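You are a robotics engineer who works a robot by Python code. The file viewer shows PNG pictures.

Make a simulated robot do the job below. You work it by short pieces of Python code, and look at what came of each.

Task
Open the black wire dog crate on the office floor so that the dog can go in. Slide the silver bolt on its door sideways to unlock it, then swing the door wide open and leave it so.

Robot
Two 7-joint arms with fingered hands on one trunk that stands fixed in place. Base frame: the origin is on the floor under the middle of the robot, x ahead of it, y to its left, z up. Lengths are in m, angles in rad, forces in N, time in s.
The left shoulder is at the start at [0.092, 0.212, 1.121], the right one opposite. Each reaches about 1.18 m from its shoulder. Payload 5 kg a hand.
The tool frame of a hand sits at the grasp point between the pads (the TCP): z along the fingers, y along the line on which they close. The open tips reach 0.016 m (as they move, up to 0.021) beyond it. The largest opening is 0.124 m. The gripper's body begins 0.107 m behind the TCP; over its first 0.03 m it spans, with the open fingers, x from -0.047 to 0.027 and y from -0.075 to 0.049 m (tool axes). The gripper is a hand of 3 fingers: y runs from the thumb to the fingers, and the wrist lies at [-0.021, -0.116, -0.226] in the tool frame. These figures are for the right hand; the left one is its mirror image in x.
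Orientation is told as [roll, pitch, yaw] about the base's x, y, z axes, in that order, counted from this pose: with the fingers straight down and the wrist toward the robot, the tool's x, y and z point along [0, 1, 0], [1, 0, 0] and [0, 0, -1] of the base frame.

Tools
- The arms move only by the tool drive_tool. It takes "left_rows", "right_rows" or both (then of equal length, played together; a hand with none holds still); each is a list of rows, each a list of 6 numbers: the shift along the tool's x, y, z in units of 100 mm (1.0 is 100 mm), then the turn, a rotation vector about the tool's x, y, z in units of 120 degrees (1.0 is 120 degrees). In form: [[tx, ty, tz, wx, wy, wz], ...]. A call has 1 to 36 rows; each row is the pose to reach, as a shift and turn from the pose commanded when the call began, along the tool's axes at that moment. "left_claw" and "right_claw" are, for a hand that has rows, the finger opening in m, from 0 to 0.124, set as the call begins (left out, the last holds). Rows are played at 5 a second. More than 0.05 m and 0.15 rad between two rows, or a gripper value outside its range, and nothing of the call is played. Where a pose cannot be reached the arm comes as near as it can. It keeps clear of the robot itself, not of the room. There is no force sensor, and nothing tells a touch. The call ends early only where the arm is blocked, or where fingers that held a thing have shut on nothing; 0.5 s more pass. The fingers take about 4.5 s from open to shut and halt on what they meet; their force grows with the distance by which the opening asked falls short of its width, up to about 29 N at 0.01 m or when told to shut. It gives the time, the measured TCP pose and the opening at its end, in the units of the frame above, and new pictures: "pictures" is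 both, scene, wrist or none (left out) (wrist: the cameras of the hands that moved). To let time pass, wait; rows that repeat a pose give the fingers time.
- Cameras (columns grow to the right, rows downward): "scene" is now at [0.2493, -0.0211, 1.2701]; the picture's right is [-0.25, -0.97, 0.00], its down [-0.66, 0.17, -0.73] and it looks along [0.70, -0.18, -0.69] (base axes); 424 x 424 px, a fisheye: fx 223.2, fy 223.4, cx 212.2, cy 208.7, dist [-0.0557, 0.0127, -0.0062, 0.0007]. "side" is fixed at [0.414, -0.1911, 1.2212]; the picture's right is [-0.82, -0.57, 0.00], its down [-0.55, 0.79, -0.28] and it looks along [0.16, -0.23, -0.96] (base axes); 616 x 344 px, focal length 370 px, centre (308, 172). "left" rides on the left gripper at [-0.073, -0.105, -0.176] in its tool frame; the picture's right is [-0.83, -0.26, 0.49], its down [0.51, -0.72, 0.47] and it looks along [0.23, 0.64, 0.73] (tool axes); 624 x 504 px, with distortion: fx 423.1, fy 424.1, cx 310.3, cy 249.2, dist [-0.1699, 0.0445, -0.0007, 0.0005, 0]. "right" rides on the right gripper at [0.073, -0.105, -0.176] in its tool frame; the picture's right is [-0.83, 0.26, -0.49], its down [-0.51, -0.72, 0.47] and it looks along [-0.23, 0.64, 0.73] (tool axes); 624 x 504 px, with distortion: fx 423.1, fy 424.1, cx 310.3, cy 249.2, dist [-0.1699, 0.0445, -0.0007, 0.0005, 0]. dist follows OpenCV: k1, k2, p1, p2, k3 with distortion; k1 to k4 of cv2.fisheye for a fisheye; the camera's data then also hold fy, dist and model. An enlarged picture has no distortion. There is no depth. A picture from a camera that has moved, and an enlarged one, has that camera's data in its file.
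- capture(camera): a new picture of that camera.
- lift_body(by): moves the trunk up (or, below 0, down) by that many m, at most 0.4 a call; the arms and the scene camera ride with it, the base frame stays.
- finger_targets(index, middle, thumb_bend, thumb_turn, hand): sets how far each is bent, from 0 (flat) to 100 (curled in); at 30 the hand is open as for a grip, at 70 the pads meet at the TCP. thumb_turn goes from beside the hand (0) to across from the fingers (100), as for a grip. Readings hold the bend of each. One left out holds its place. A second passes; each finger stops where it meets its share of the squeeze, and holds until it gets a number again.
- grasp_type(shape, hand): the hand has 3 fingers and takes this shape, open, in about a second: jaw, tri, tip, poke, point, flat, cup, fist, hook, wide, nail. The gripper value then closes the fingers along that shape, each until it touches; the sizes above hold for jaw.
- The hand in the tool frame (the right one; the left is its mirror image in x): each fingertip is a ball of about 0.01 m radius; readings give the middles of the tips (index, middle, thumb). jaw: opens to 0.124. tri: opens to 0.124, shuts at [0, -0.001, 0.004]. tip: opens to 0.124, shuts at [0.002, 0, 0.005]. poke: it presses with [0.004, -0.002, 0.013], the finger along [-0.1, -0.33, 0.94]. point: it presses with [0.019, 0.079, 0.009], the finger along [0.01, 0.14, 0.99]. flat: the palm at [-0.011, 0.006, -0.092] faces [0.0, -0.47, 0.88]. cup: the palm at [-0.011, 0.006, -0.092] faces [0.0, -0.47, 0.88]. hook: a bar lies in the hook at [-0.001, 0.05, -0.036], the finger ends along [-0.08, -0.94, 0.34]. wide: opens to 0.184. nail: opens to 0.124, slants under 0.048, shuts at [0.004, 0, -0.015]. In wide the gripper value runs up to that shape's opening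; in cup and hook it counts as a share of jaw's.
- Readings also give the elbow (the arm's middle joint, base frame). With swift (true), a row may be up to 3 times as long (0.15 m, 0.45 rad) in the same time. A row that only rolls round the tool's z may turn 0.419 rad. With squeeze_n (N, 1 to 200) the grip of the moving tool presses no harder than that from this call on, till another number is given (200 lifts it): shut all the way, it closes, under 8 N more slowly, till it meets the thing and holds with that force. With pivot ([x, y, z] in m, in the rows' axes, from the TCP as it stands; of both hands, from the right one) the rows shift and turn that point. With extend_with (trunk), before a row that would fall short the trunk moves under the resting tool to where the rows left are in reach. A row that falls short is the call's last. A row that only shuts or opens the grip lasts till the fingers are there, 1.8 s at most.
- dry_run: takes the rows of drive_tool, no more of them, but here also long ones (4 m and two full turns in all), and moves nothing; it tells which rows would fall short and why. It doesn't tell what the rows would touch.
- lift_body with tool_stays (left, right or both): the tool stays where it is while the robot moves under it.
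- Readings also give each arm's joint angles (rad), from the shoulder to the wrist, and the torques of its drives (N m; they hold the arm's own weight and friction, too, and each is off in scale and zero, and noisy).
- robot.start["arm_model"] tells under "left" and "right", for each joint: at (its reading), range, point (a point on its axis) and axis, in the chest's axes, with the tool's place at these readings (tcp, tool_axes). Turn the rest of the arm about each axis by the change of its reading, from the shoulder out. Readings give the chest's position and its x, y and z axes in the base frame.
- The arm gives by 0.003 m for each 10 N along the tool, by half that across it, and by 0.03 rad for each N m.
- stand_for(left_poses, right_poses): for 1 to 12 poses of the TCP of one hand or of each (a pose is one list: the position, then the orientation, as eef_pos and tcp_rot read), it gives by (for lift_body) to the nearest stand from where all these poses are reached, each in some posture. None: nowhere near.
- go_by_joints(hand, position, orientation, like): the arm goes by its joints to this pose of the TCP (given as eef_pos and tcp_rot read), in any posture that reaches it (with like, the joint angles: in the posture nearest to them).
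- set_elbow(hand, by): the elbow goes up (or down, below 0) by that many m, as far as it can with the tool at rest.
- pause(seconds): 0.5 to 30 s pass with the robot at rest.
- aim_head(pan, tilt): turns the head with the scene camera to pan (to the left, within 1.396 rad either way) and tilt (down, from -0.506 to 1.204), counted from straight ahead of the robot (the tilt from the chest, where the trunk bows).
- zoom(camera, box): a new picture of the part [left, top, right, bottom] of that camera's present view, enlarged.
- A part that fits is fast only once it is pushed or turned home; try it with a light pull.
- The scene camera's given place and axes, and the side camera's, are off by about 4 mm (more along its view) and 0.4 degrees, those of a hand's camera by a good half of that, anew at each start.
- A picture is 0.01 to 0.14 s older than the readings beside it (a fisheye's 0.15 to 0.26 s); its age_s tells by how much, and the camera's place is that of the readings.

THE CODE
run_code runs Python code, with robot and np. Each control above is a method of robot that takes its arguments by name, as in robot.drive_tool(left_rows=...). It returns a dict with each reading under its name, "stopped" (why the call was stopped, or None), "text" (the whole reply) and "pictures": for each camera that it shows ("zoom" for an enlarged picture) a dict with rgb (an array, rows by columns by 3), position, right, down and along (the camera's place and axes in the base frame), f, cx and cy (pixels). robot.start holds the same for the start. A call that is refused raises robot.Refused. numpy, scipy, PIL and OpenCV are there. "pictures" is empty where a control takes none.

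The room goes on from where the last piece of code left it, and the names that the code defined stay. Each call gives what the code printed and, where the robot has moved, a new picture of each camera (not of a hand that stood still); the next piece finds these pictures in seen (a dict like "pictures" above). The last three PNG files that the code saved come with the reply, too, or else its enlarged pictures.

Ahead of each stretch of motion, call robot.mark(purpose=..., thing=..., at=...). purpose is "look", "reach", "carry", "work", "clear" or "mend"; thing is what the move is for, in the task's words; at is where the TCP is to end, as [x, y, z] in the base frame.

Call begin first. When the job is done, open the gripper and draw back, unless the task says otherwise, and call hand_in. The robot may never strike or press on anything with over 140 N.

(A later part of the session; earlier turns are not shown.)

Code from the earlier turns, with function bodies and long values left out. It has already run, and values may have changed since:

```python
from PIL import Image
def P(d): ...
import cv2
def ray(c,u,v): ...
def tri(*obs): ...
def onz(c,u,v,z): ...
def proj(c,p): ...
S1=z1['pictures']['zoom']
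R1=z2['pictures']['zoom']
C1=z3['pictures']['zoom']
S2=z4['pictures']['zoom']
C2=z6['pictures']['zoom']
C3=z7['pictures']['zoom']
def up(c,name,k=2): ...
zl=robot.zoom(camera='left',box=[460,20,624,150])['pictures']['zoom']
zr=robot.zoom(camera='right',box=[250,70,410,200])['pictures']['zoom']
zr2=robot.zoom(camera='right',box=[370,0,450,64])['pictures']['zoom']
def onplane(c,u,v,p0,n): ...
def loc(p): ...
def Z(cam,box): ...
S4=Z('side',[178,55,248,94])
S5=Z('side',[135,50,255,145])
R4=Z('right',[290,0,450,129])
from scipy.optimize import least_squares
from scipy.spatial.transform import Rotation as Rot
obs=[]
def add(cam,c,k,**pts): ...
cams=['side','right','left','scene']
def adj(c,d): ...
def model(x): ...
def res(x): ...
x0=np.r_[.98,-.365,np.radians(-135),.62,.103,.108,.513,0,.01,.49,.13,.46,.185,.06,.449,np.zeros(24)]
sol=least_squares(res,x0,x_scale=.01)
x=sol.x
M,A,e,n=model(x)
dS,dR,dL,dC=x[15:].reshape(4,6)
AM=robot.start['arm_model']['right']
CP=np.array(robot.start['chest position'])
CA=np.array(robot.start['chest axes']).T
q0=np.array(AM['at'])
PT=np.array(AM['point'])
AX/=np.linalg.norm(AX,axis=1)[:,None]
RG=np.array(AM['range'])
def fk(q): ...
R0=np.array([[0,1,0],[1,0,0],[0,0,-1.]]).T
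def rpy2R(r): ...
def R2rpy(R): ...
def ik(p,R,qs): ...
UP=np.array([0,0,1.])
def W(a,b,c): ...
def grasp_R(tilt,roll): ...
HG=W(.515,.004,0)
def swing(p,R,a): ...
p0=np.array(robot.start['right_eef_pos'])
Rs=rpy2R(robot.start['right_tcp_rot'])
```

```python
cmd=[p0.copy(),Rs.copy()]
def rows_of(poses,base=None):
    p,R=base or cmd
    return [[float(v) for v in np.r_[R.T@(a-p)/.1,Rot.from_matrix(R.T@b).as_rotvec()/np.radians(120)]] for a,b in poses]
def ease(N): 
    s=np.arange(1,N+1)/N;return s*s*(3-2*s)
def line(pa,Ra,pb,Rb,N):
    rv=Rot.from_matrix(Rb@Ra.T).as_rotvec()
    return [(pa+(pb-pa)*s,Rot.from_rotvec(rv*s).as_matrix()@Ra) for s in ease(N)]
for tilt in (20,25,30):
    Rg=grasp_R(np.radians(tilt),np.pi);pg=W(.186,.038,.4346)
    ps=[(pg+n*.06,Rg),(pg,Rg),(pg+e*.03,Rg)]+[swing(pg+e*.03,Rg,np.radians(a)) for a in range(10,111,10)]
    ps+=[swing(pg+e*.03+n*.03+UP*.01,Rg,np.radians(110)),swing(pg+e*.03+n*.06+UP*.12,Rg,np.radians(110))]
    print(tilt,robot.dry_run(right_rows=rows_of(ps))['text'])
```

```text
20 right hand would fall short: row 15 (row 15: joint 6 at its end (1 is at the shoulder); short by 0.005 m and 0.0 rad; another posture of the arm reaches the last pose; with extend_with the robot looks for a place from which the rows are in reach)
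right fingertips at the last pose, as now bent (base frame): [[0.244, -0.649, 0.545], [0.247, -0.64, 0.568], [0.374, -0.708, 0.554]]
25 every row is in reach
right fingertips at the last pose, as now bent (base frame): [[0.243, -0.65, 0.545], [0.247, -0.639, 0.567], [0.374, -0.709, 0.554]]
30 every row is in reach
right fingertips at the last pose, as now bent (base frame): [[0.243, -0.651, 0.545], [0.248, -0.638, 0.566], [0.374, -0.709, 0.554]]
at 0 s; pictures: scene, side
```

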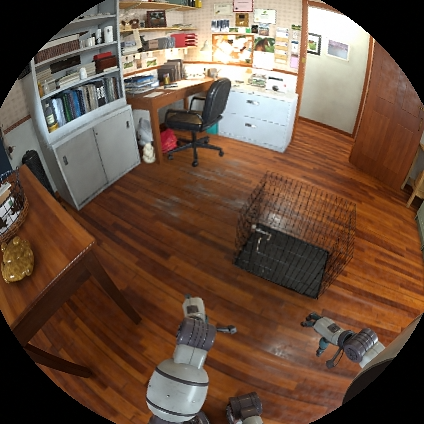

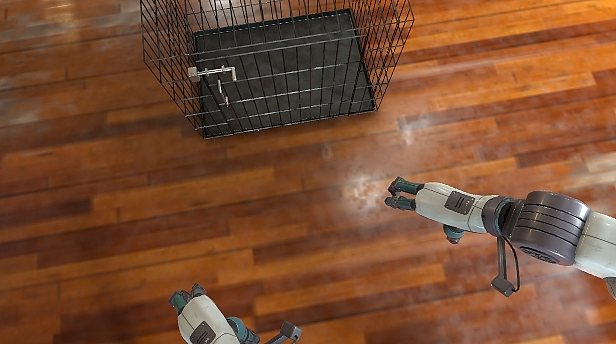

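```python
def go(poses,claw=None,**kw):
    a=dict(right_rows=rows_of(poses),**kw)
    if claw is not None:a['right_claw']=claw
    r=robot.drive_tool(**a)
    cmd[0],cmd[1]=poses[-1][0].copy(),poses[-1][1].copy()
    pm=np.array(r['right_eef_pos']);Rm=rpy2R(r['right_tcp_rot'])
    print(r['text']);print('err',pm-cmd[0],Rot.from_matrix(Rm@cmd[1].T).as_rotvec(),'loc',loc(pm))
    return r
Rg=grasp_R(np.radians(25),np.pi);pg=W(.186,.038,.4346)
pre=pg+n*.055+UP*.012
robot.mark(purpose='reach',thing='silver bolt',at=[float(v) for v in pre])
r1=go(line(*cmd,pre,Rg,17),claw=.045)
Z1=Z('right',[220,190,440,368]);Z2=Z('side',[170,40,310,130])
```

```text
clock: 3.9
left_eef_pos: [0.5064, -0.0403, 0.4825]
left_tcp_rot: [0.001, 0.001, 0.0]
left_opening: 0.1235
left_shape: jaw
left_bend: [30.0, 30.0, 30.0, 97.0]
left_fingertips: [[-0.0091, 0.0709, 0.0039], [0.0162, 0.0714, 0.0053], [0.0002, -0.0724, 0.0021]]
left_joint angles: [0.377, 0.033, -0.564, 1.995, -0.426, -1.232, 0.559]
left_joint torques: [7.28, -7.18, -1.45, 15.5, -0.27, 1.1, 0.14]
left_elbow: [0.0158, 0.2102, 0.6461]
right_eef_pos: [0.788, -0.4259, 0.4479]
right_tcp_rot: [-1.134, 0.003, 0.785]
right_opening: 0.0444
right_shape: jaw
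right_bend: [55.0, 56.0, 55.0, 100.0]
right_fingertips: [[0.0082, 0.032, 0.0054], [-0.0153, 0.032, 0.005], [-0.0003, -0.0328, 0.003]]
right_joint angles: [0.637, 0.421, -0.199, 1.398, -0.483, -0.241, -0.33]
right_joint torques: [19.85, 15.43, 8.93, 14.19, 0.02, 1.01, 0.3]
right_elbow: [0.1457, -0.4014, 0.6806]
right joints allow a turn about the tool's z of: [1.222, -4.014]
trunk travel left (down, up): [-0.311, 0.252]
chest position: [0.0748, -0.0001, 1.1329]
chest axes: [[0.8248, 0.0, -0.5654], [-0.0001, 1.0, 0.0], [0.5654, 0.0001, 0.8248]]
head pan, tilt: [-0.255, 0.754]
err [-0.0011 -0.0018  0.0013] [-0.0018  0.0024 -0.0009] loc [0.1881 0.0925 0.4479]
at 4 s; pictures: scene, right, side, 020_zoom.png, 021_zoom.png
```

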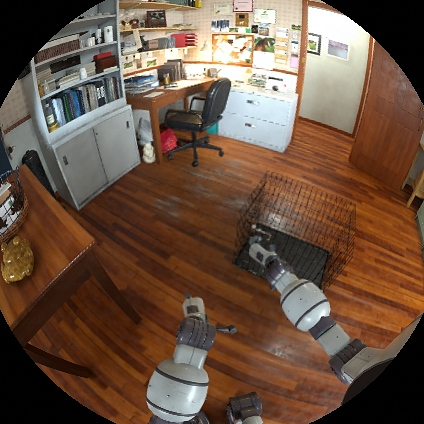

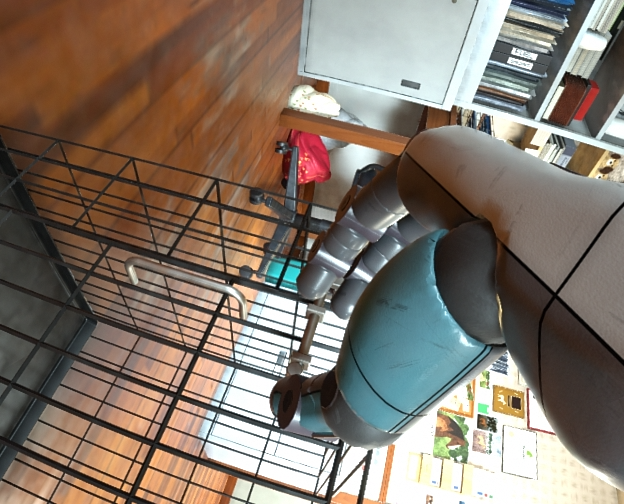

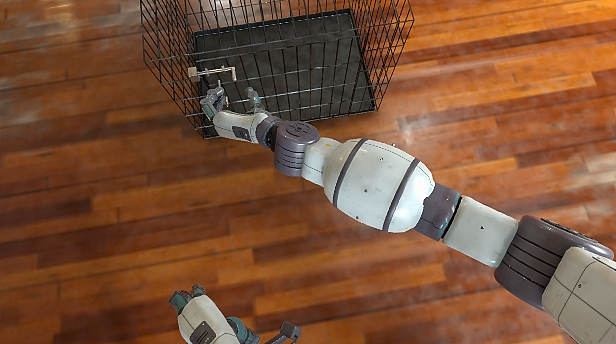

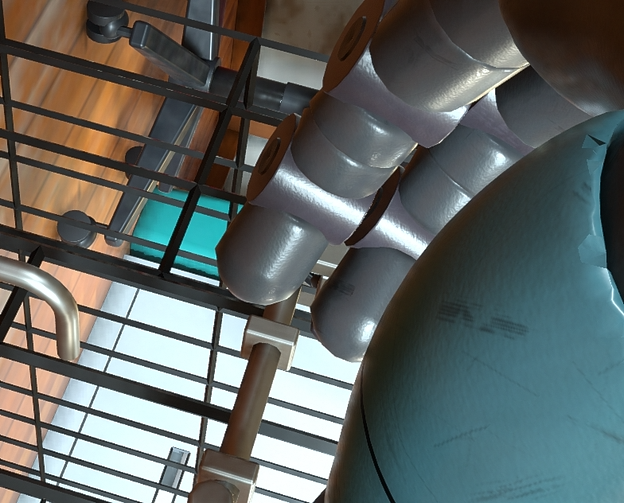

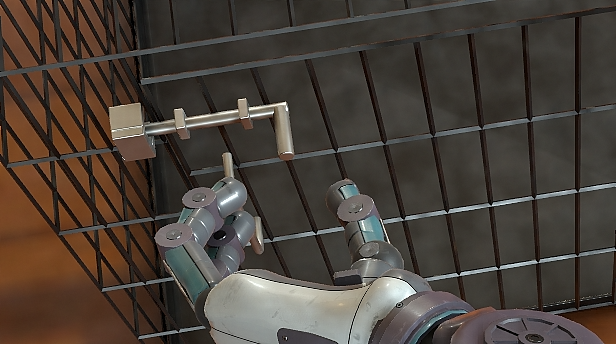

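```python
Z3=Z('right',[220,280,380,409])
def overlay(c,pts,name,k=2,d=None):
    im=cv2.resize(c['rgb'],None,fx=k,fy=k,interpolation=cv2.INTER_CUBIC).copy()
    cc=c if d is None else adj(c,d)
    for nm,p in pts.items():
        u,v=(proj(cc,p)[0]+.5)*k-.5
        if abs(u)<5000 and abs(v)<5000:
            cv2.drawMarker(im,(int(round(u)),int(round(v))),(0,255,0),cv2.MARKER_CROSS,14,1);cv2.putText(im,nm,(int(u)+6,int(v)-6),0,.5,(255,255,0),1)
    Image.fromarray(im).save(name)
def tips(r):
    p=np.array(r['right_eef_pos']);R=rpy2R(r['right_tcp_rot'])
    return {k:p+R@np.array(t) for k,t in zip(('ix','mid','th'),r['right_fingertips'])}
pts={'K':M['K'],'elb':W(.1864,.0125,.4346),'g1':W(.1236,.0205,.435),'g2':W(.1638,.0205,.435),'hatt':W(.1416,.009,.3857),'D3':M['D3'],'F4':M['F4'],'L4':M['L4'],**tips(r1)}
overlay(Z3,pts,'a.png');overlay(Z2,pts,'b.png',d=dS);overlay(seen['right'],{**M,**pts},'c.png')
```

```text
at 4 s; pictures: a.png, b.png, c.png
```

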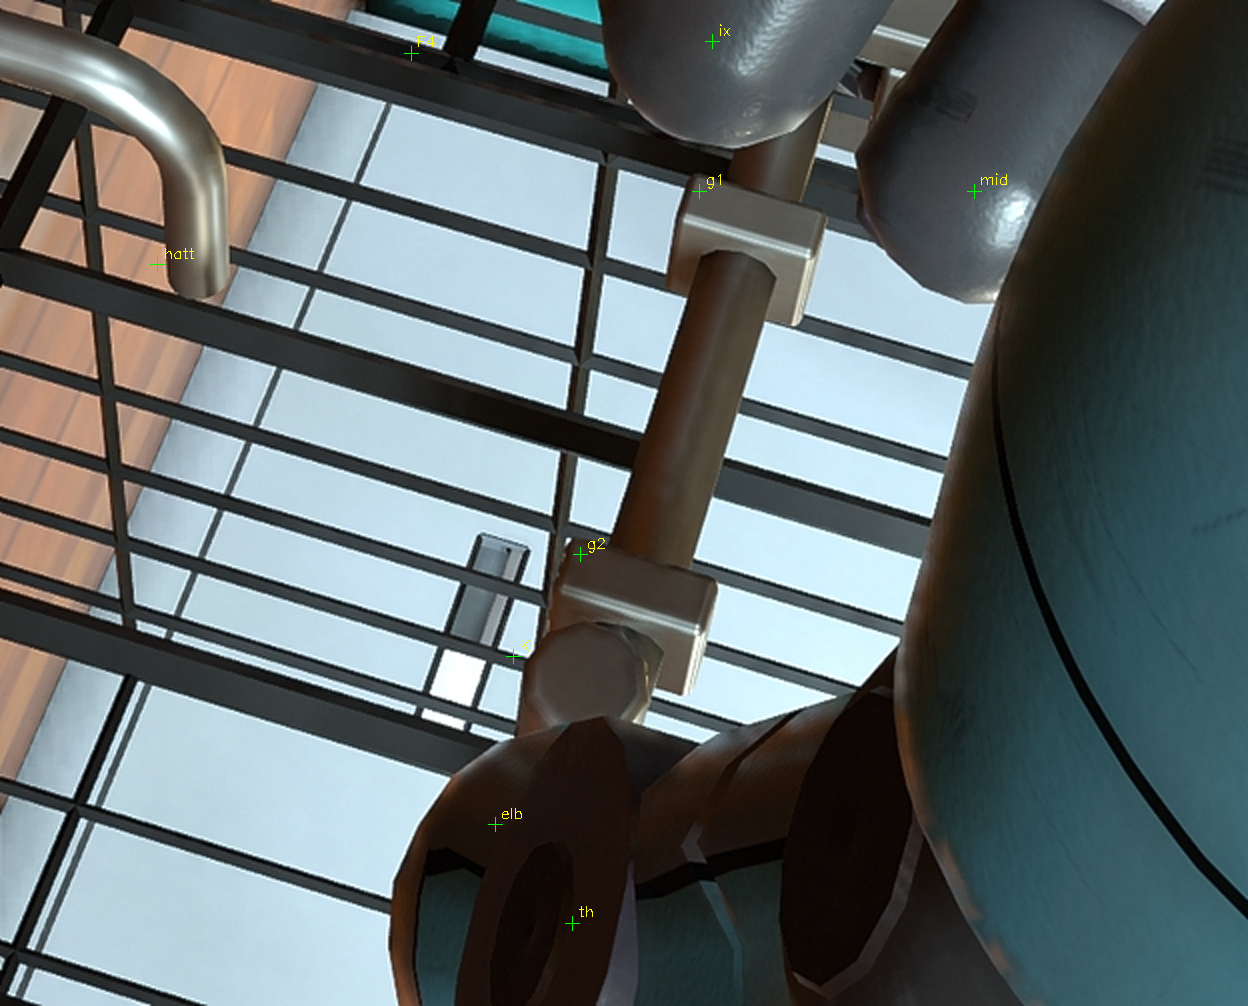

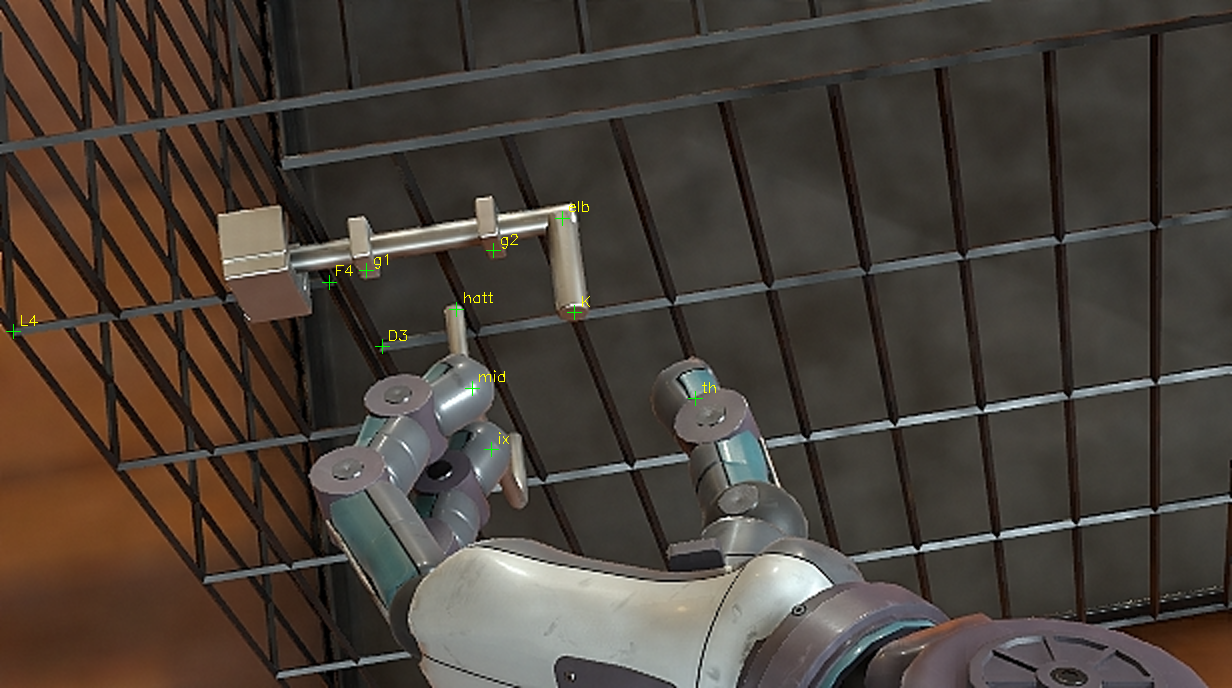

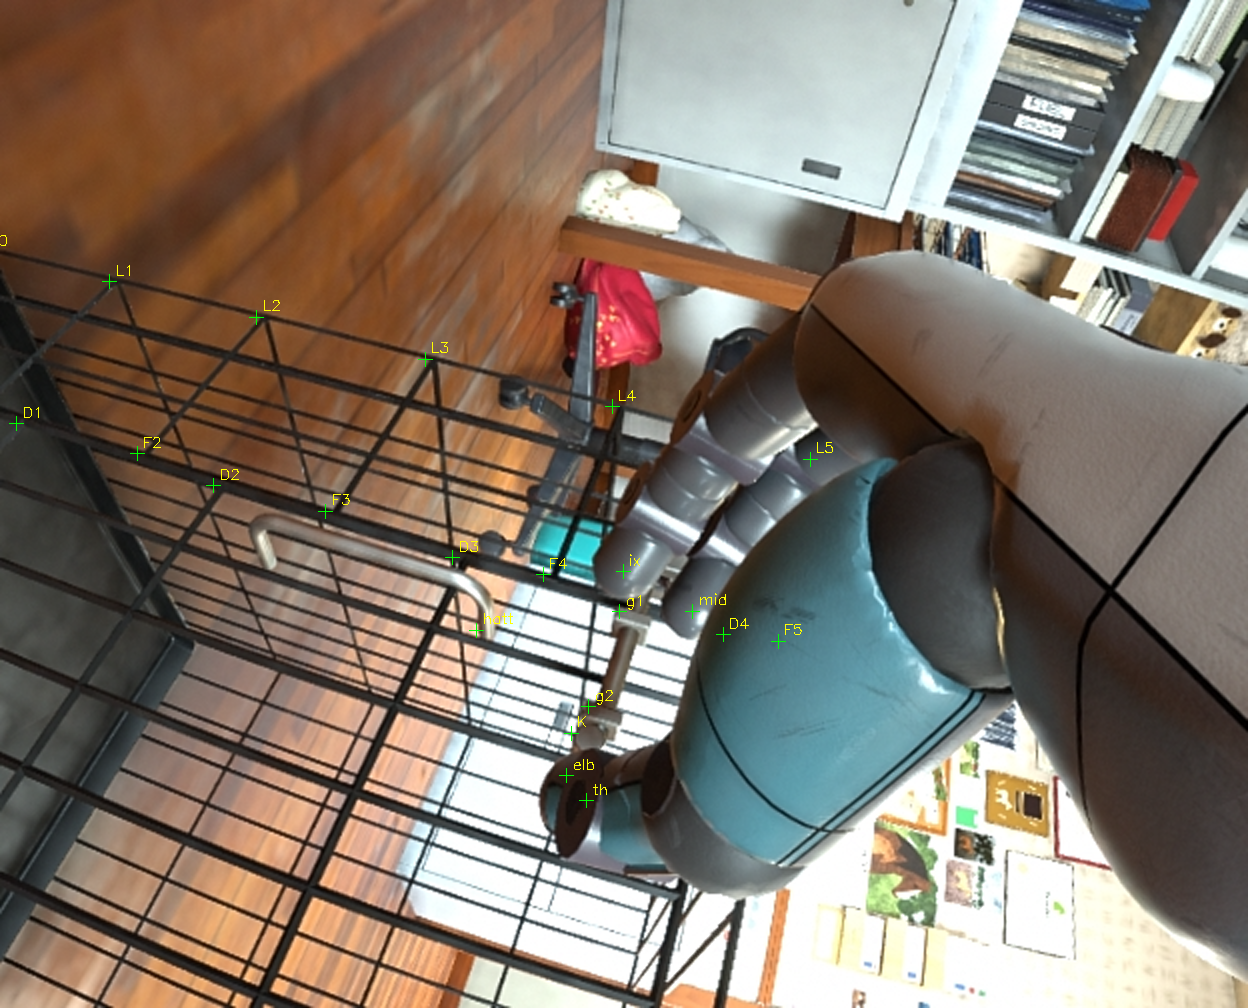

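```python
RF1=seen['right'];T1=tips(r1);Rm1=rpy2R(r1['right_tcp_rot'])
add('right2',Z3,2,K=(588,683),F4=(453,68),ix=(740,10),mid=(993,165))
add('right2',RF1,2,L1=(117,283),L2=(265,319),L3=(435,361),L4=(622,409),D2=(222,488),F3=(335,513),F2=(146,455))
add('side',Z2,2,mid=(466,383),ix=(484,447),th=(684,393))
def res2(x):
    M=model(x)[0];M.update(T1);r=[]
    for cam,c,nm,uv in obs:
        if cam=='right2':
            d=x[21:27];Q=Rm1@Rs.T;d=np.r_[Q@d[:3],Q@d[3:]]+x[39:45]
        else: d=x[15+6*cams.index(cam):][:6]
        r+=list((proj(adj(c,d),M[nm])[0]-uv)/c['f']/(0.003 if cam=='right2' else 0.0012))
    for i,cam in enumerate(cams):
        d=x[15+6*i:][:6];s=1 if cam in('side','scene') else .7
        r+=list(d[:3]/(.004*s))+list(d[3:]/(.006*s))
    r+=list(x[39:42]/.0015)+list(x[42:45]/.003)
    return np.array(r)
sol=least_squares(res2,np.r_[x[:39],np.zeros(6)],x_scale=.01);x=sol.x
print(x[:15],np.degrees(x[2]));print(x[15:].reshape(5,6));print(np.sqrt(np.mean(sol.fun**2)),np.abs(sol.fun).max())
M,A,e,n=model(x);dS,dR,dL,dC,_=x[15:].reshape(5,6);print(M['K'],M['H4'],e,n)
print({k:loc(v) for k,v in T1.items()})
```

```text
[ 0.9836 -0.3603 -2.3613  0.6235  0.1038  0.1113  0.5131  0.0053  0.011
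  0.4989  0.1433  0.4768  0.1874  0.0479  0.4383] -135.2909775243008
[[-0.0026  0.002   0.0085  0.0044 -0.0033 -0.0019]
 [-0.0032  0.0006 -0.     -0.003   0.0104 -0.0026]
 [-0.0005 -0.0003 -0.0014  0.0004  0.0032 -0.0023]
 [ 0.0023 -0.0008  0.0034  0.0011  0.0033 -0.0078]
 [-0.0008  0.0021 -0.0006  0.0033  0.0034  0.0046]]
0.6908723170376071 2.4806065317567447
[ 0.8167 -0.4581  0.4383] [ 0.6152 -0.7175  0.4768] [-0.7107 -0.7035  0.    ] [-0.7035  0.7107  0.    ]
{'ix': array([0.1532, 0.0897, 0.4381]), 'mid': array([0.1531, 0.0801, 0.4596]), 'th': array([0.218, 0.088, 0.447])}
at 4 s; pictures: none, as the robot has not moved
```

```python
Q=Rm1@Rs.T;dR2=np.r_[Q@dR[:3],Q@dR[3:]]+x[39:45]
for nm,a,b in [('tfr',(820,274),(703,633)),('tfl',(779,279),(716,580)),('bfr',(836,327),(560,590)),('tbr',(805,191),(688,695)),('K',(993,455),(588,683)),('g1 tfr',(524,320),(812,254)),('g1 tfl',(484,326),(825,213))]:
    p,r=tri((adj(S4,dS),a[0]/2,a[1]/2),(adj(Z3,dR2),b[0]/2,b[1]/2));print(nm,loc(p),r)
for nm,a in [('knob l',(957,452)),('knob r',(1028,446))]:
    print(nm,loc(onz(adj(S4,dS),a[0]/2,a[1]/2,.4383)))
for nm,a in [('keeper l',(191,378)),('keeper r',(333,355))]:
    print(nm,loc(onz(adj(S4,dS),a[0]/2,a[1]/2,.452)))
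```

```text
tfr [0.1678 0.0206 0.4455] [0.0004, 0.0004]
tfl [0.1623 0.0201 0.4453] [0.0005, 0.0005]
bfr [0.1674 0.0204 0.4323] [0.0008, 0.0008]
tbr [0.1674 0.0072 0.4453] [0.0007, 0.0007]
K [0.1872 0.048  0.439 ] [0.0007, 0.0007]
g1 tfr [0.1272 0.0204 0.4452] [0.0003, 0.0003]
g1 tfl [0.1219 0.0202 0.4453] [0.0005, 0.0005]
knob l [0.1817 0.0466 0.4383]
knob r [0.1913 0.0474 0.4383]
keeper l [0.0834 0.0258 0.452 ]
keeper r [0.1025 0.0257 0.452 ]
at 4 s; pictures: none, as the robot has not moved
```

```python
Rg=grasp_R(np.radians(22),np.pi)
pg=W(.187,.035,.4388)-Rg@np.array([-.003,0,.005])-np.array([-.0007,-.0012,.0008])
robot.mark(purpose='reach',thing='silver bolt',at=[float(v) for v in pg])
r2=go(line(*cmd,pg,Rg,6),claw=.028)
Z4=Z('right',[230,250,390,379]);Z5=Z('side',[180,50,280,106])
up(Z4,'a.png');up(Z5,'b.png');print({k:loc(v) for k,v in tips(r2).items()})
```

```text
clock: 5.5
left_eef_pos: [0.5064, -0.0404, 0.4825]
left_tcp_rot: [0.001, 0.001, 0.0]
left_opening: 0.1235
left_shape: jaw
left_bend: [30.0, 30.0, 30.0, 97.0]
left_fingertips: [[-0.0091, 0.0709, 0.0039], [0.0162, 0.0714, 0.0053], [0.0002, -0.0724, 0.0021]]
left_joint angles: [0.377, 0.033, -0.562, 1.995, -0.426, -1.232, 0.559]
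left_joint torques: [7.65, -7.66, -2.07, 15.37, -0.25, 1.08, 0.2]
left_elbow: [0.0158, 0.2102, 0.6461]
right_eef_pos: [0.822, -0.4635, 0.4371]
right_tcp_rot: [-1.186, 0.0, 0.776]
right_opening: 0.0284
right_shape: jaw
right_bend: [61.0, 61.0, 61.0, 100.0]
right_fingertips: [[0.0082, 0.0229, 0.0045], [-0.0154, 0.023, 0.0053], [-0.0002, -0.0236, 0.0029]]
right_joint angles: [0.716, 0.365, -0.112, 1.229, -0.571, -0.105, -0.353]
right_joint torques: [21.99, 15.07, 7.92, 14.75, 0.17, 0.84, 0.27]
right_elbow: [0.1808, -0.379, 0.6799]
right joints allow a turn about the tool's z of: [1.396, -3.84]
trunk travel left (down, up): [-0.311, 0.252]
chest position: [0.0749, -0.0, 1.1329]
chest axes: [[0.8248, -0.0001, -0.5655], [0.0, 1.0, -0.0001], [0.5655, 0.0001, 0.8248]]
head pan, tilt: [-0.255, 0.754]
err [-0.0007 -0.0018  0.    ] [ 0.0006  0.0006 -0.0043] loc [0.1875 0.0403 0.4371]
{'ix': array([0.1646, 0.0391, 0.4278]), 'mid': array([0.1645, 0.0295, 0.4494]), 'th': array([0.2111, 0.0377, 0.4362])}
at 6 s; pictures: scene, right, side, a.png, b.png
```

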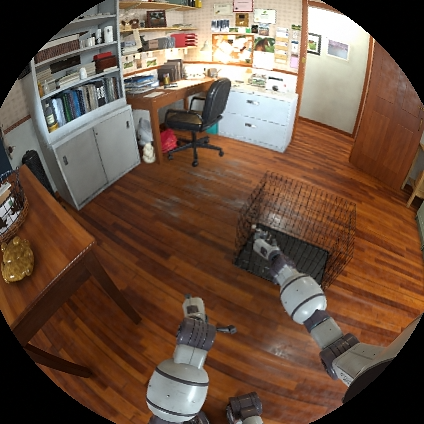

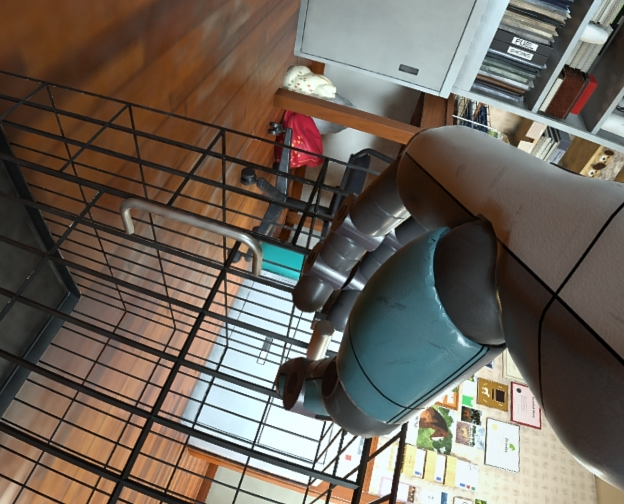

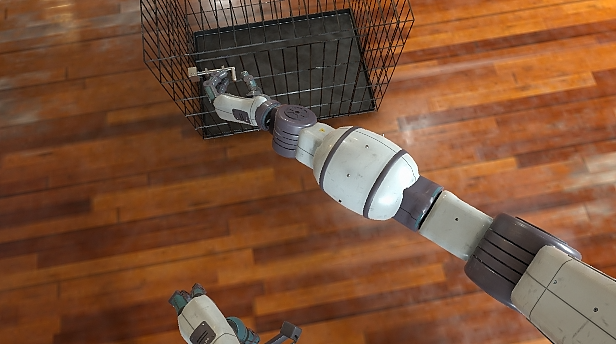

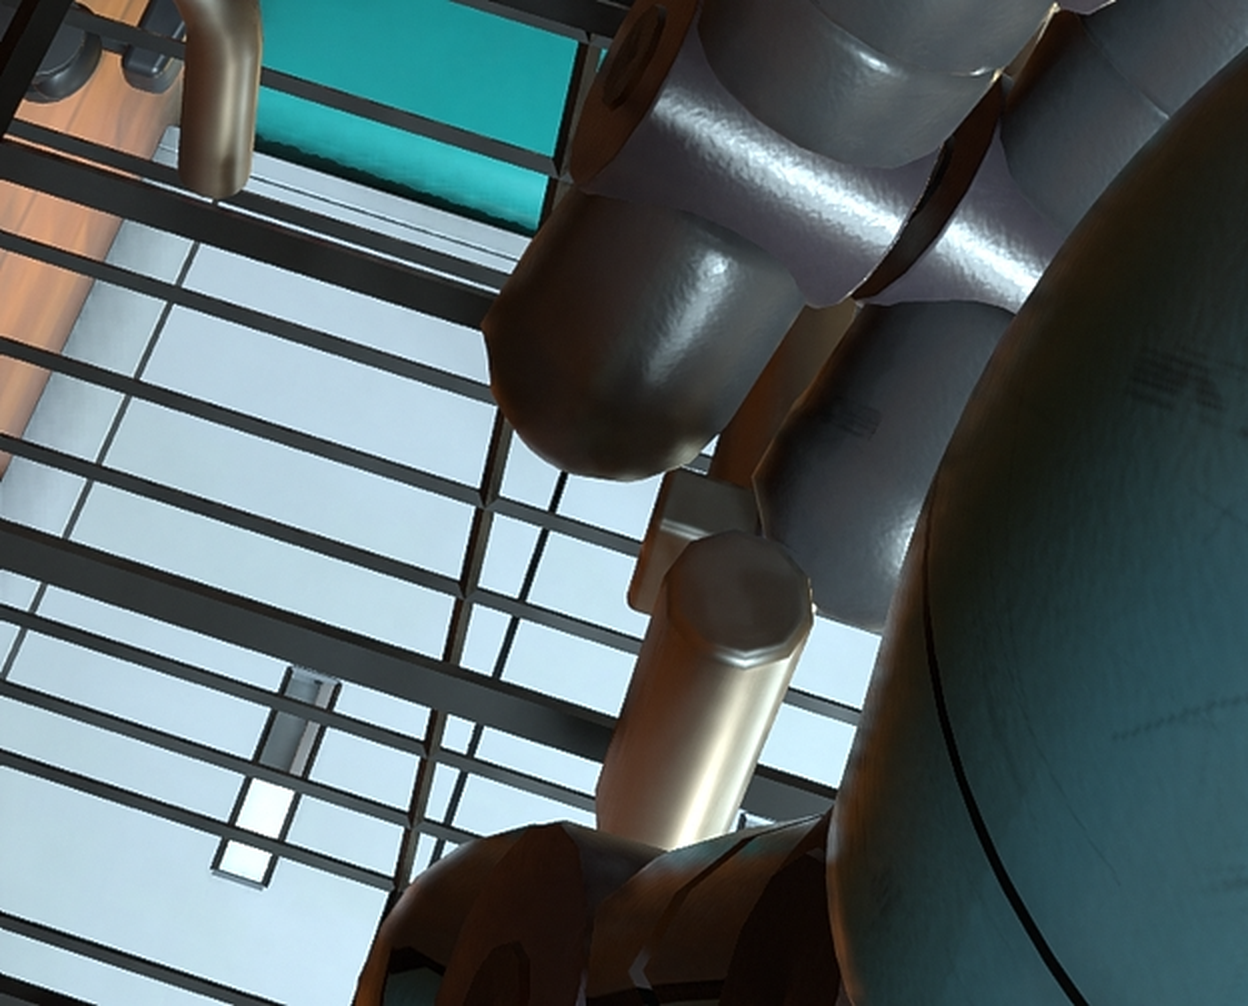

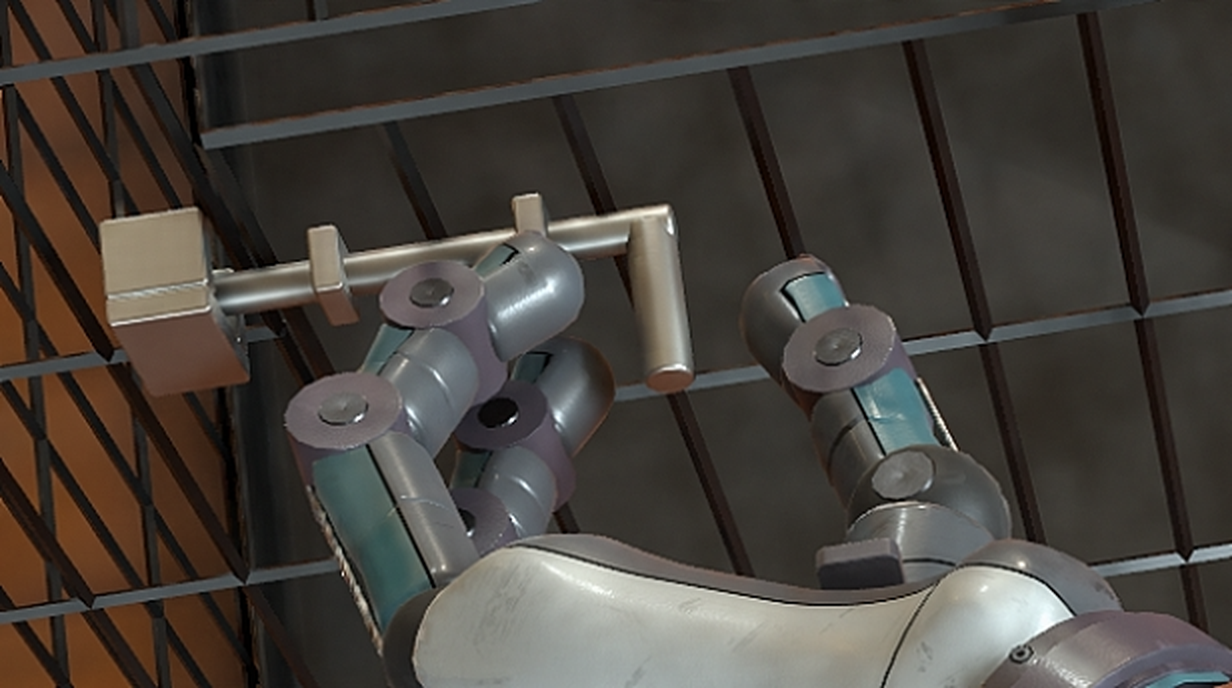

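```python
def brief(r):
    print('stopped',r['stopped'],'t',r['clock'])
    for k in('right_eef_pos','right_tcp_rot','right_opening','right_bend','right_fingertips','right_joint angles','right_joint torques','chest position'):print(k,r[k])
    print([l for l in r['text'].split('\n') if not l.startswith(('left_','right_','chest','clock','trunk','head'))])
def go(poses,claw=None,**kw):
    a=dict(right_rows=rows_of(poses),**kw)
    if claw is not None:a['right_claw']=claw
    r=robot.drive_tool(**a)
    cmd[0],cmd[1]=poses[-1][0].copy(),poses[-1][1].copy()
    pm=np.array(r['right_eef_pos']);Rm=rpy2R(r['right_tcp_rot'])
    brief(r);print('err',pm-cmd[0],Rot.from_matrix(Rm@cmd[1].T).as_rotvec(),'loc',loc(pm))
    return r
r3=go([(cmd[0].copy(),cmd[1].copy())],claw=0.0,squeeze_n=20)
Z4=Z('right',[230,250,390,379]);Z6=Z('side',[180,50,280,106])
up(Z4,'a.png');up(Z6,'b.png');print({k:loc(v) for k,v in tips(r3).items()})
```

```text
stopped None t 7.6
right_eef_pos [0.822, -0.4635, 0.4369]
right_tcp_rot [-1.188, 0.0, 0.776]
right_opening 0.001
right_bend [71.0, 70.0, 68.0, 100.0]
right_fingertips [[0.0077, 0.0015, 0.0041], [-0.0155, 0.0092, 0.0051], [0.0013, -0.0114, 0.0036]]
right_joint angles [0.716, 0.363, -0.11, 1.229, -0.572, -0.103, -0.353]
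right_joint torques [22.79, 14.81, 8.62, 15.16, 0.04, 1.18, 0.21]
chest position [0.075, -0.0002, 1.1328]
["right joints allow a turn about the tool's z of: [1.396, -3.84]"]
err [-0.0007 -0.0018 -0.0002] [-0.0008 -0.0008 -0.0043] loc [0.1875 0.0403 0.4369]
{'ix': array([0.186 , 0.0394, 0.4282]), 'mid': array([0.1783, 0.0298, 0.4494]), 'th': array([0.1989, 0.0375, 0.4343])}
at 8 s; pictures: scene, right, side, a.png, b.png
```

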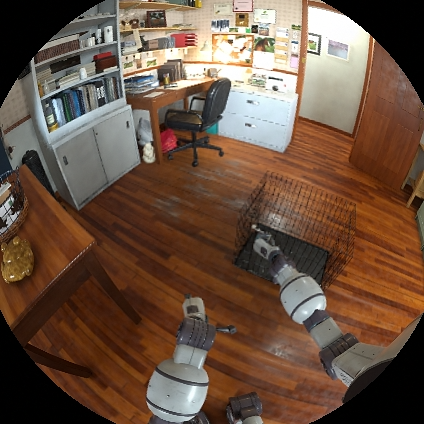

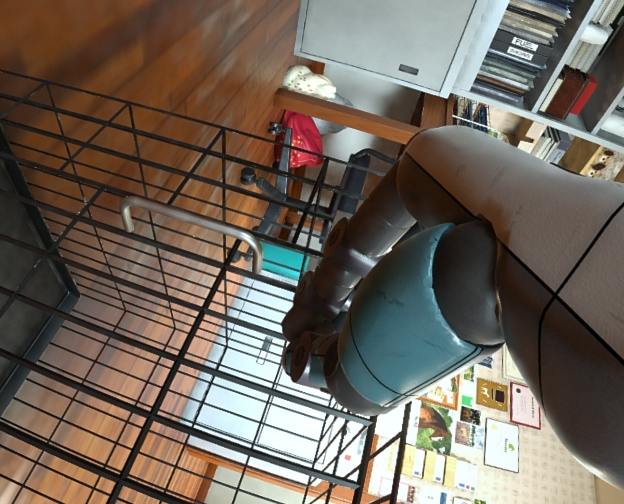

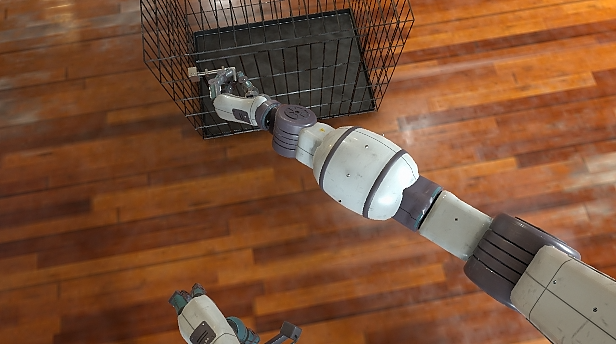

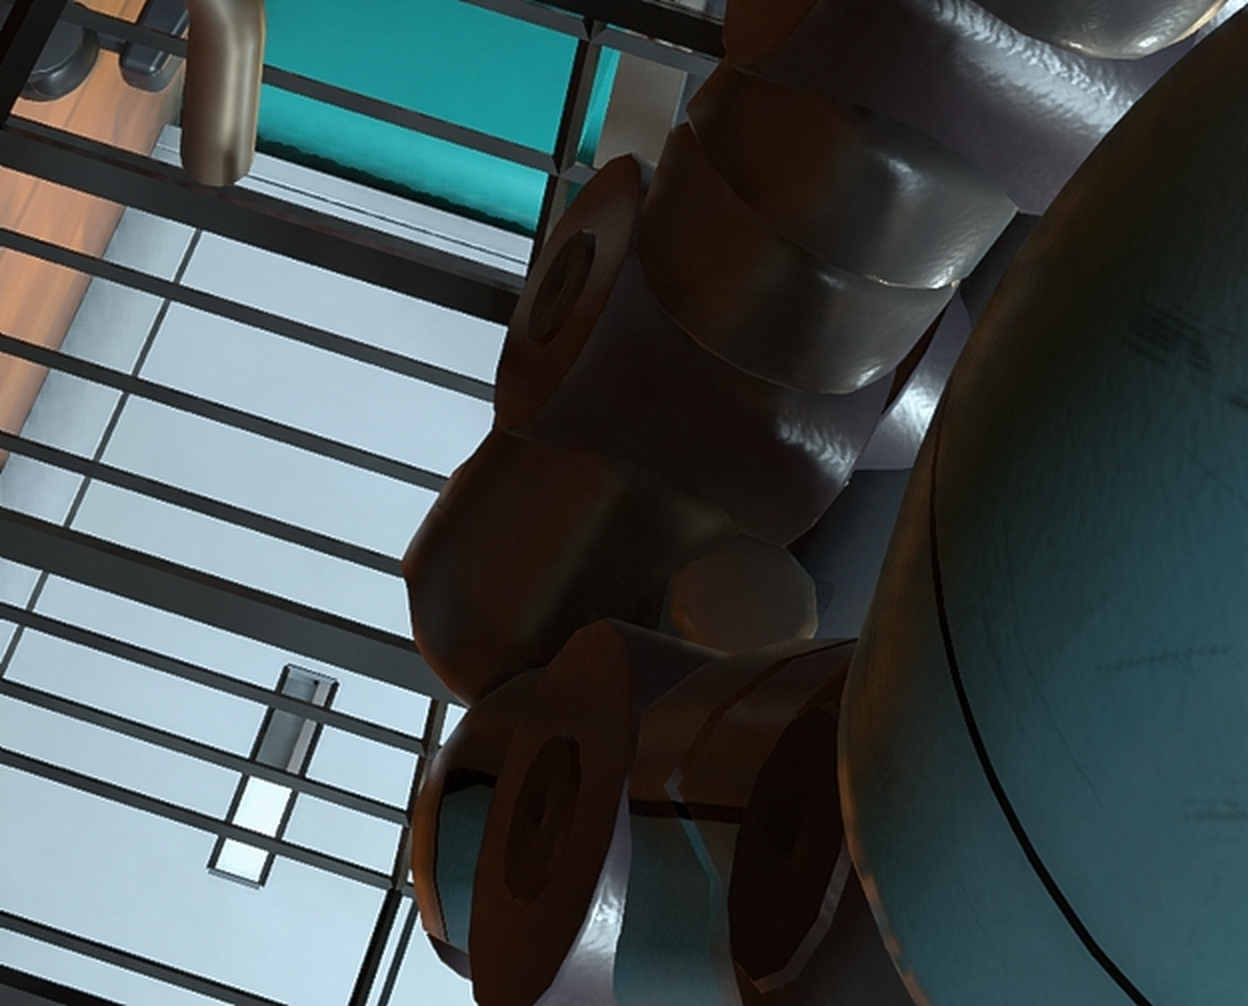

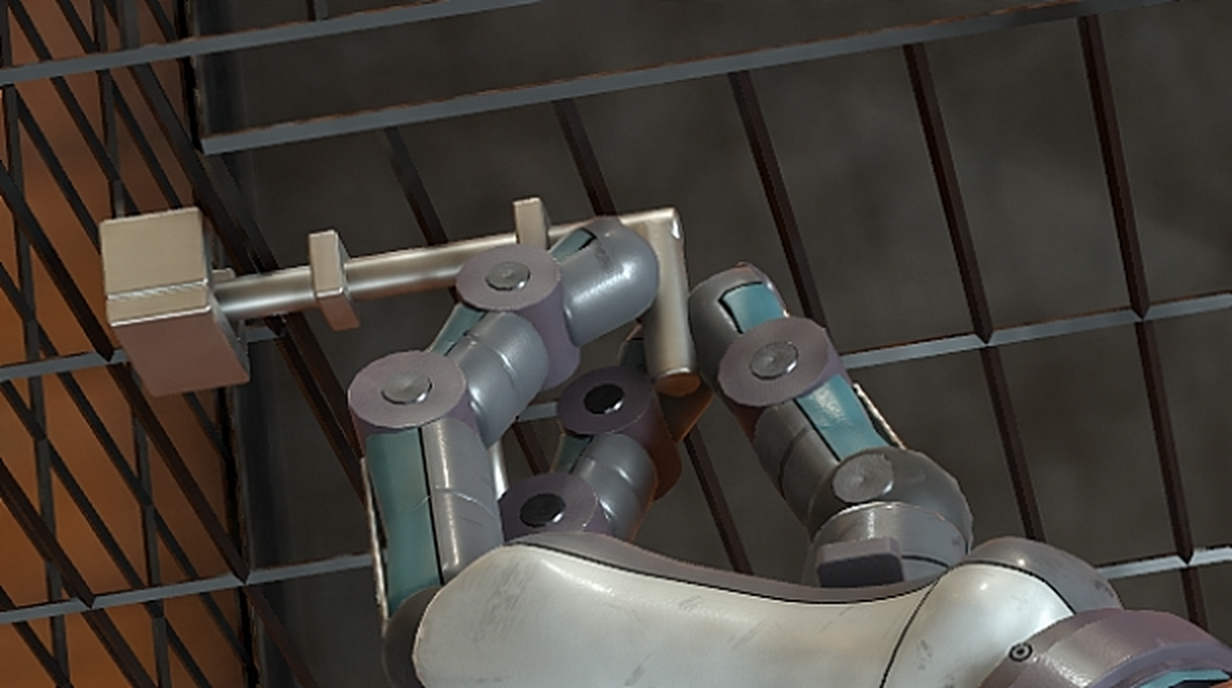

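```python
pt=cmd[0]+e*.024
robot.mark(purpose='work',thing='silver bolt',at=[float(v) for v in pt])
r4=go(line(*cmd,pt,cmd[1],6))
Z4=Z('right',[200,170,400,331]);Z7=Z('side',[180,50,280,106])
up(Z4,'a.png');up(Z7,'b.png');print({k:loc(v) for k,v in tips(r4).items()})
```

```text
stopped None t 9.4
right_eef_pos [0.805, -0.4803, 0.4363]
right_tcp_rot [-1.189, 0.0, 0.777]
right_opening 0.0
right_bend [71.0, 70.0, 69.0, 100.0]
right_fingertips [[0.0085, 0.0026, 0.0032], [-0.0156, 0.0079, 0.0054], [0.0002, -0.0122, 0.0025]]
right_joint angles [0.677, 0.393, -0.101, 1.258, -0.557, -0.094, -0.342]
right_joint torques [21.84, 17.62, 9.61, 15.44, 0.0, 0.93, 0.19]
chest position [0.0751, -0.0003, 1.1329]
["right joints allow a turn about the tool's z of: [1.571, -4.014]"]
err [-0.0007 -0.0018 -0.0008] [-0.0015 -0.0015 -0.0033] loc [0.2114 0.0404 0.4363]
{'ix': array([0.2088, 0.0405, 0.4272]), 'mid': array([0.2035, 0.0295, 0.4488]), 'th': array([0.2236, 0.0381, 0.4352])}
at 9 s; pictures: scene, right, side, a.png, b.png
```

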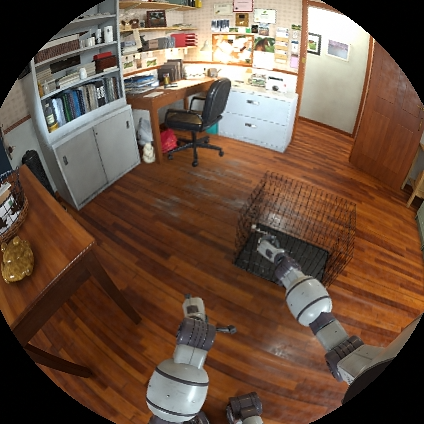

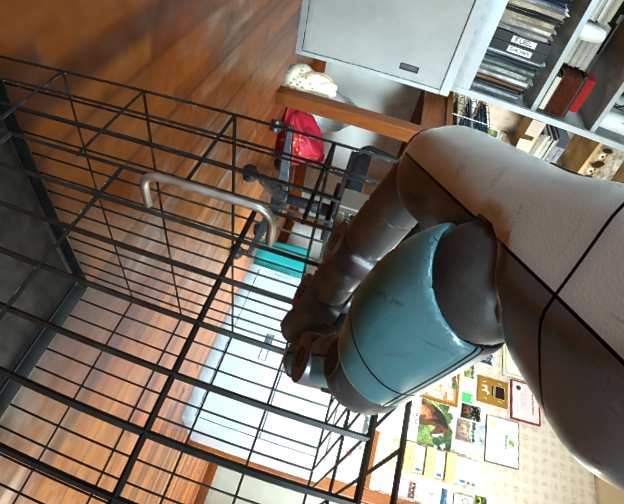

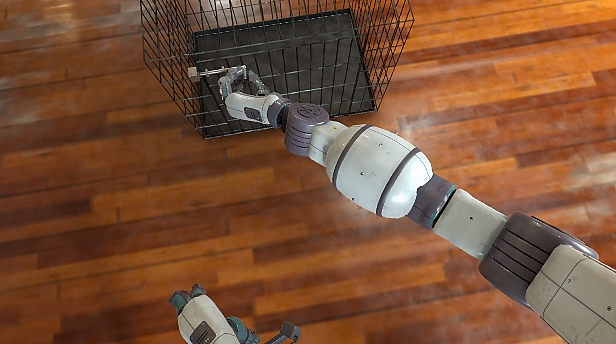

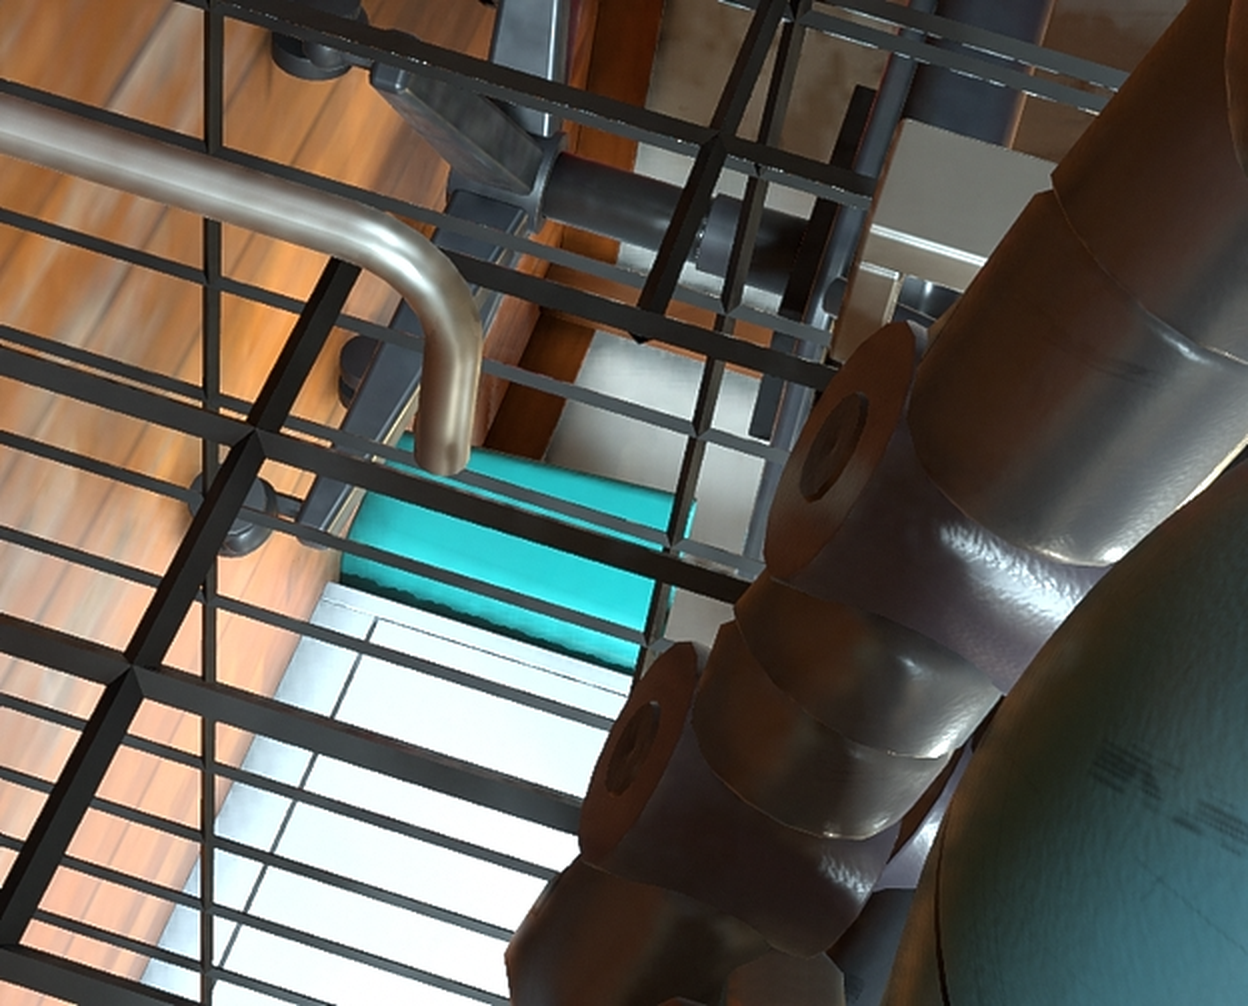

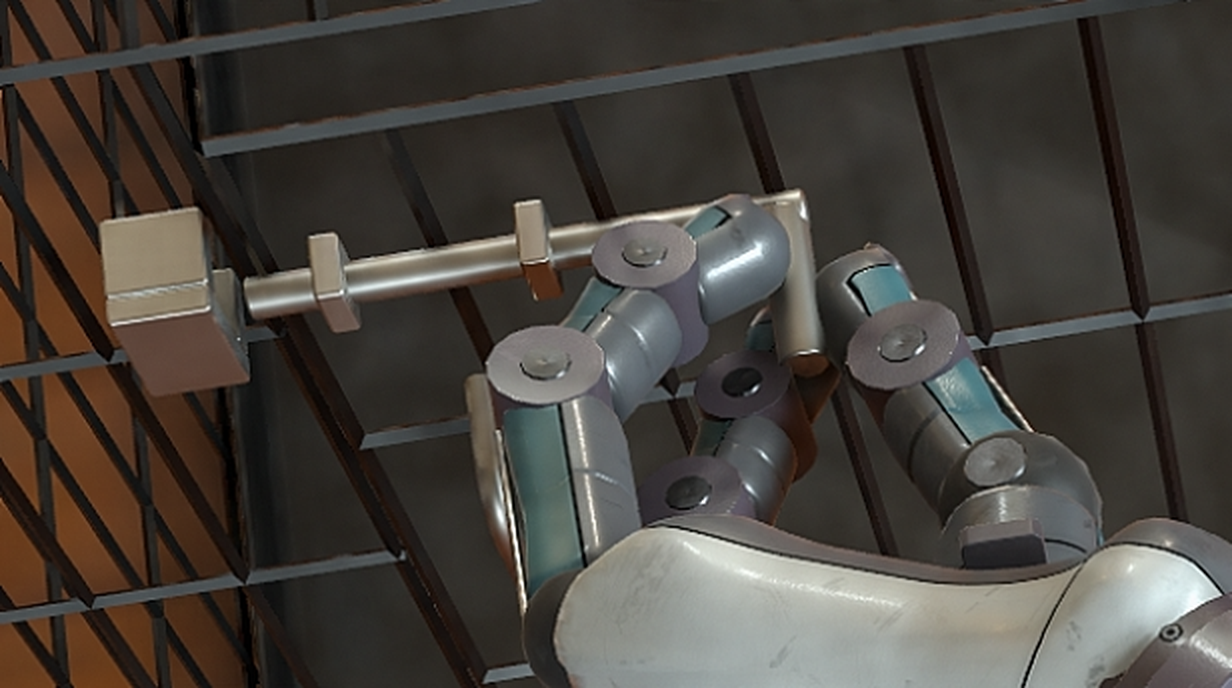

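```python
print('bolt tip',loc(onz(adj(Z7,dS),247/2,300/2,.4388)))
HG=W(.515,.005,0)
pk=cmd[0]+e*.003;Rk=cmd[1].copy()
ps=[(pk,Rk)]+[swing(pk,Rk,np.radians(40)*s) for s in ease(12)]
robot.mark(purpose='work',thing='crate door',at=[float(v) for v in ps[-1][0]])
r5=go(ps)
Z4=Z('right',[230,250,390,379]);Z8=Z('side',[170,10,440,200])
up(Z4,'a.png');up(Z8,'b.png')
```

```text
bolt tip [0.1068 0.0166 0.4388]
stopped None t 13.2
right_eef_pos [0.6058, -0.4169, 0.4367]
right_tcp_rot [-1.193, 0.0, 1.475]
right_opening 0.0
right_bend [71.0, 74.0, 70.0, 100.0]
right_fingertips [[0.01, 0.003, 0.0048], [-0.016, -0.0051, -0.0011], [0.0004, -0.0087, 0.002]]
right_joint angles [0.297, 0.77, -0.229, 1.506, -0.478, 0.464, -0.316]
right_joint torques [10.72, 26.39, 14.99, 13.93, 1.25, 1.82, 0.04]
chest position [0.0752, -0.0003, 1.1322]
["right joints allow a turn about the tool's z of: [2.269, -0.524]"]
err [-0.0002 -0.0023 -0.0004] [-0.0006 -0.0061 -0.0035] loc [0.3084 0.2255 0.4367]
at 13 s; pictures: scene, right, side, a.png, b.png
```

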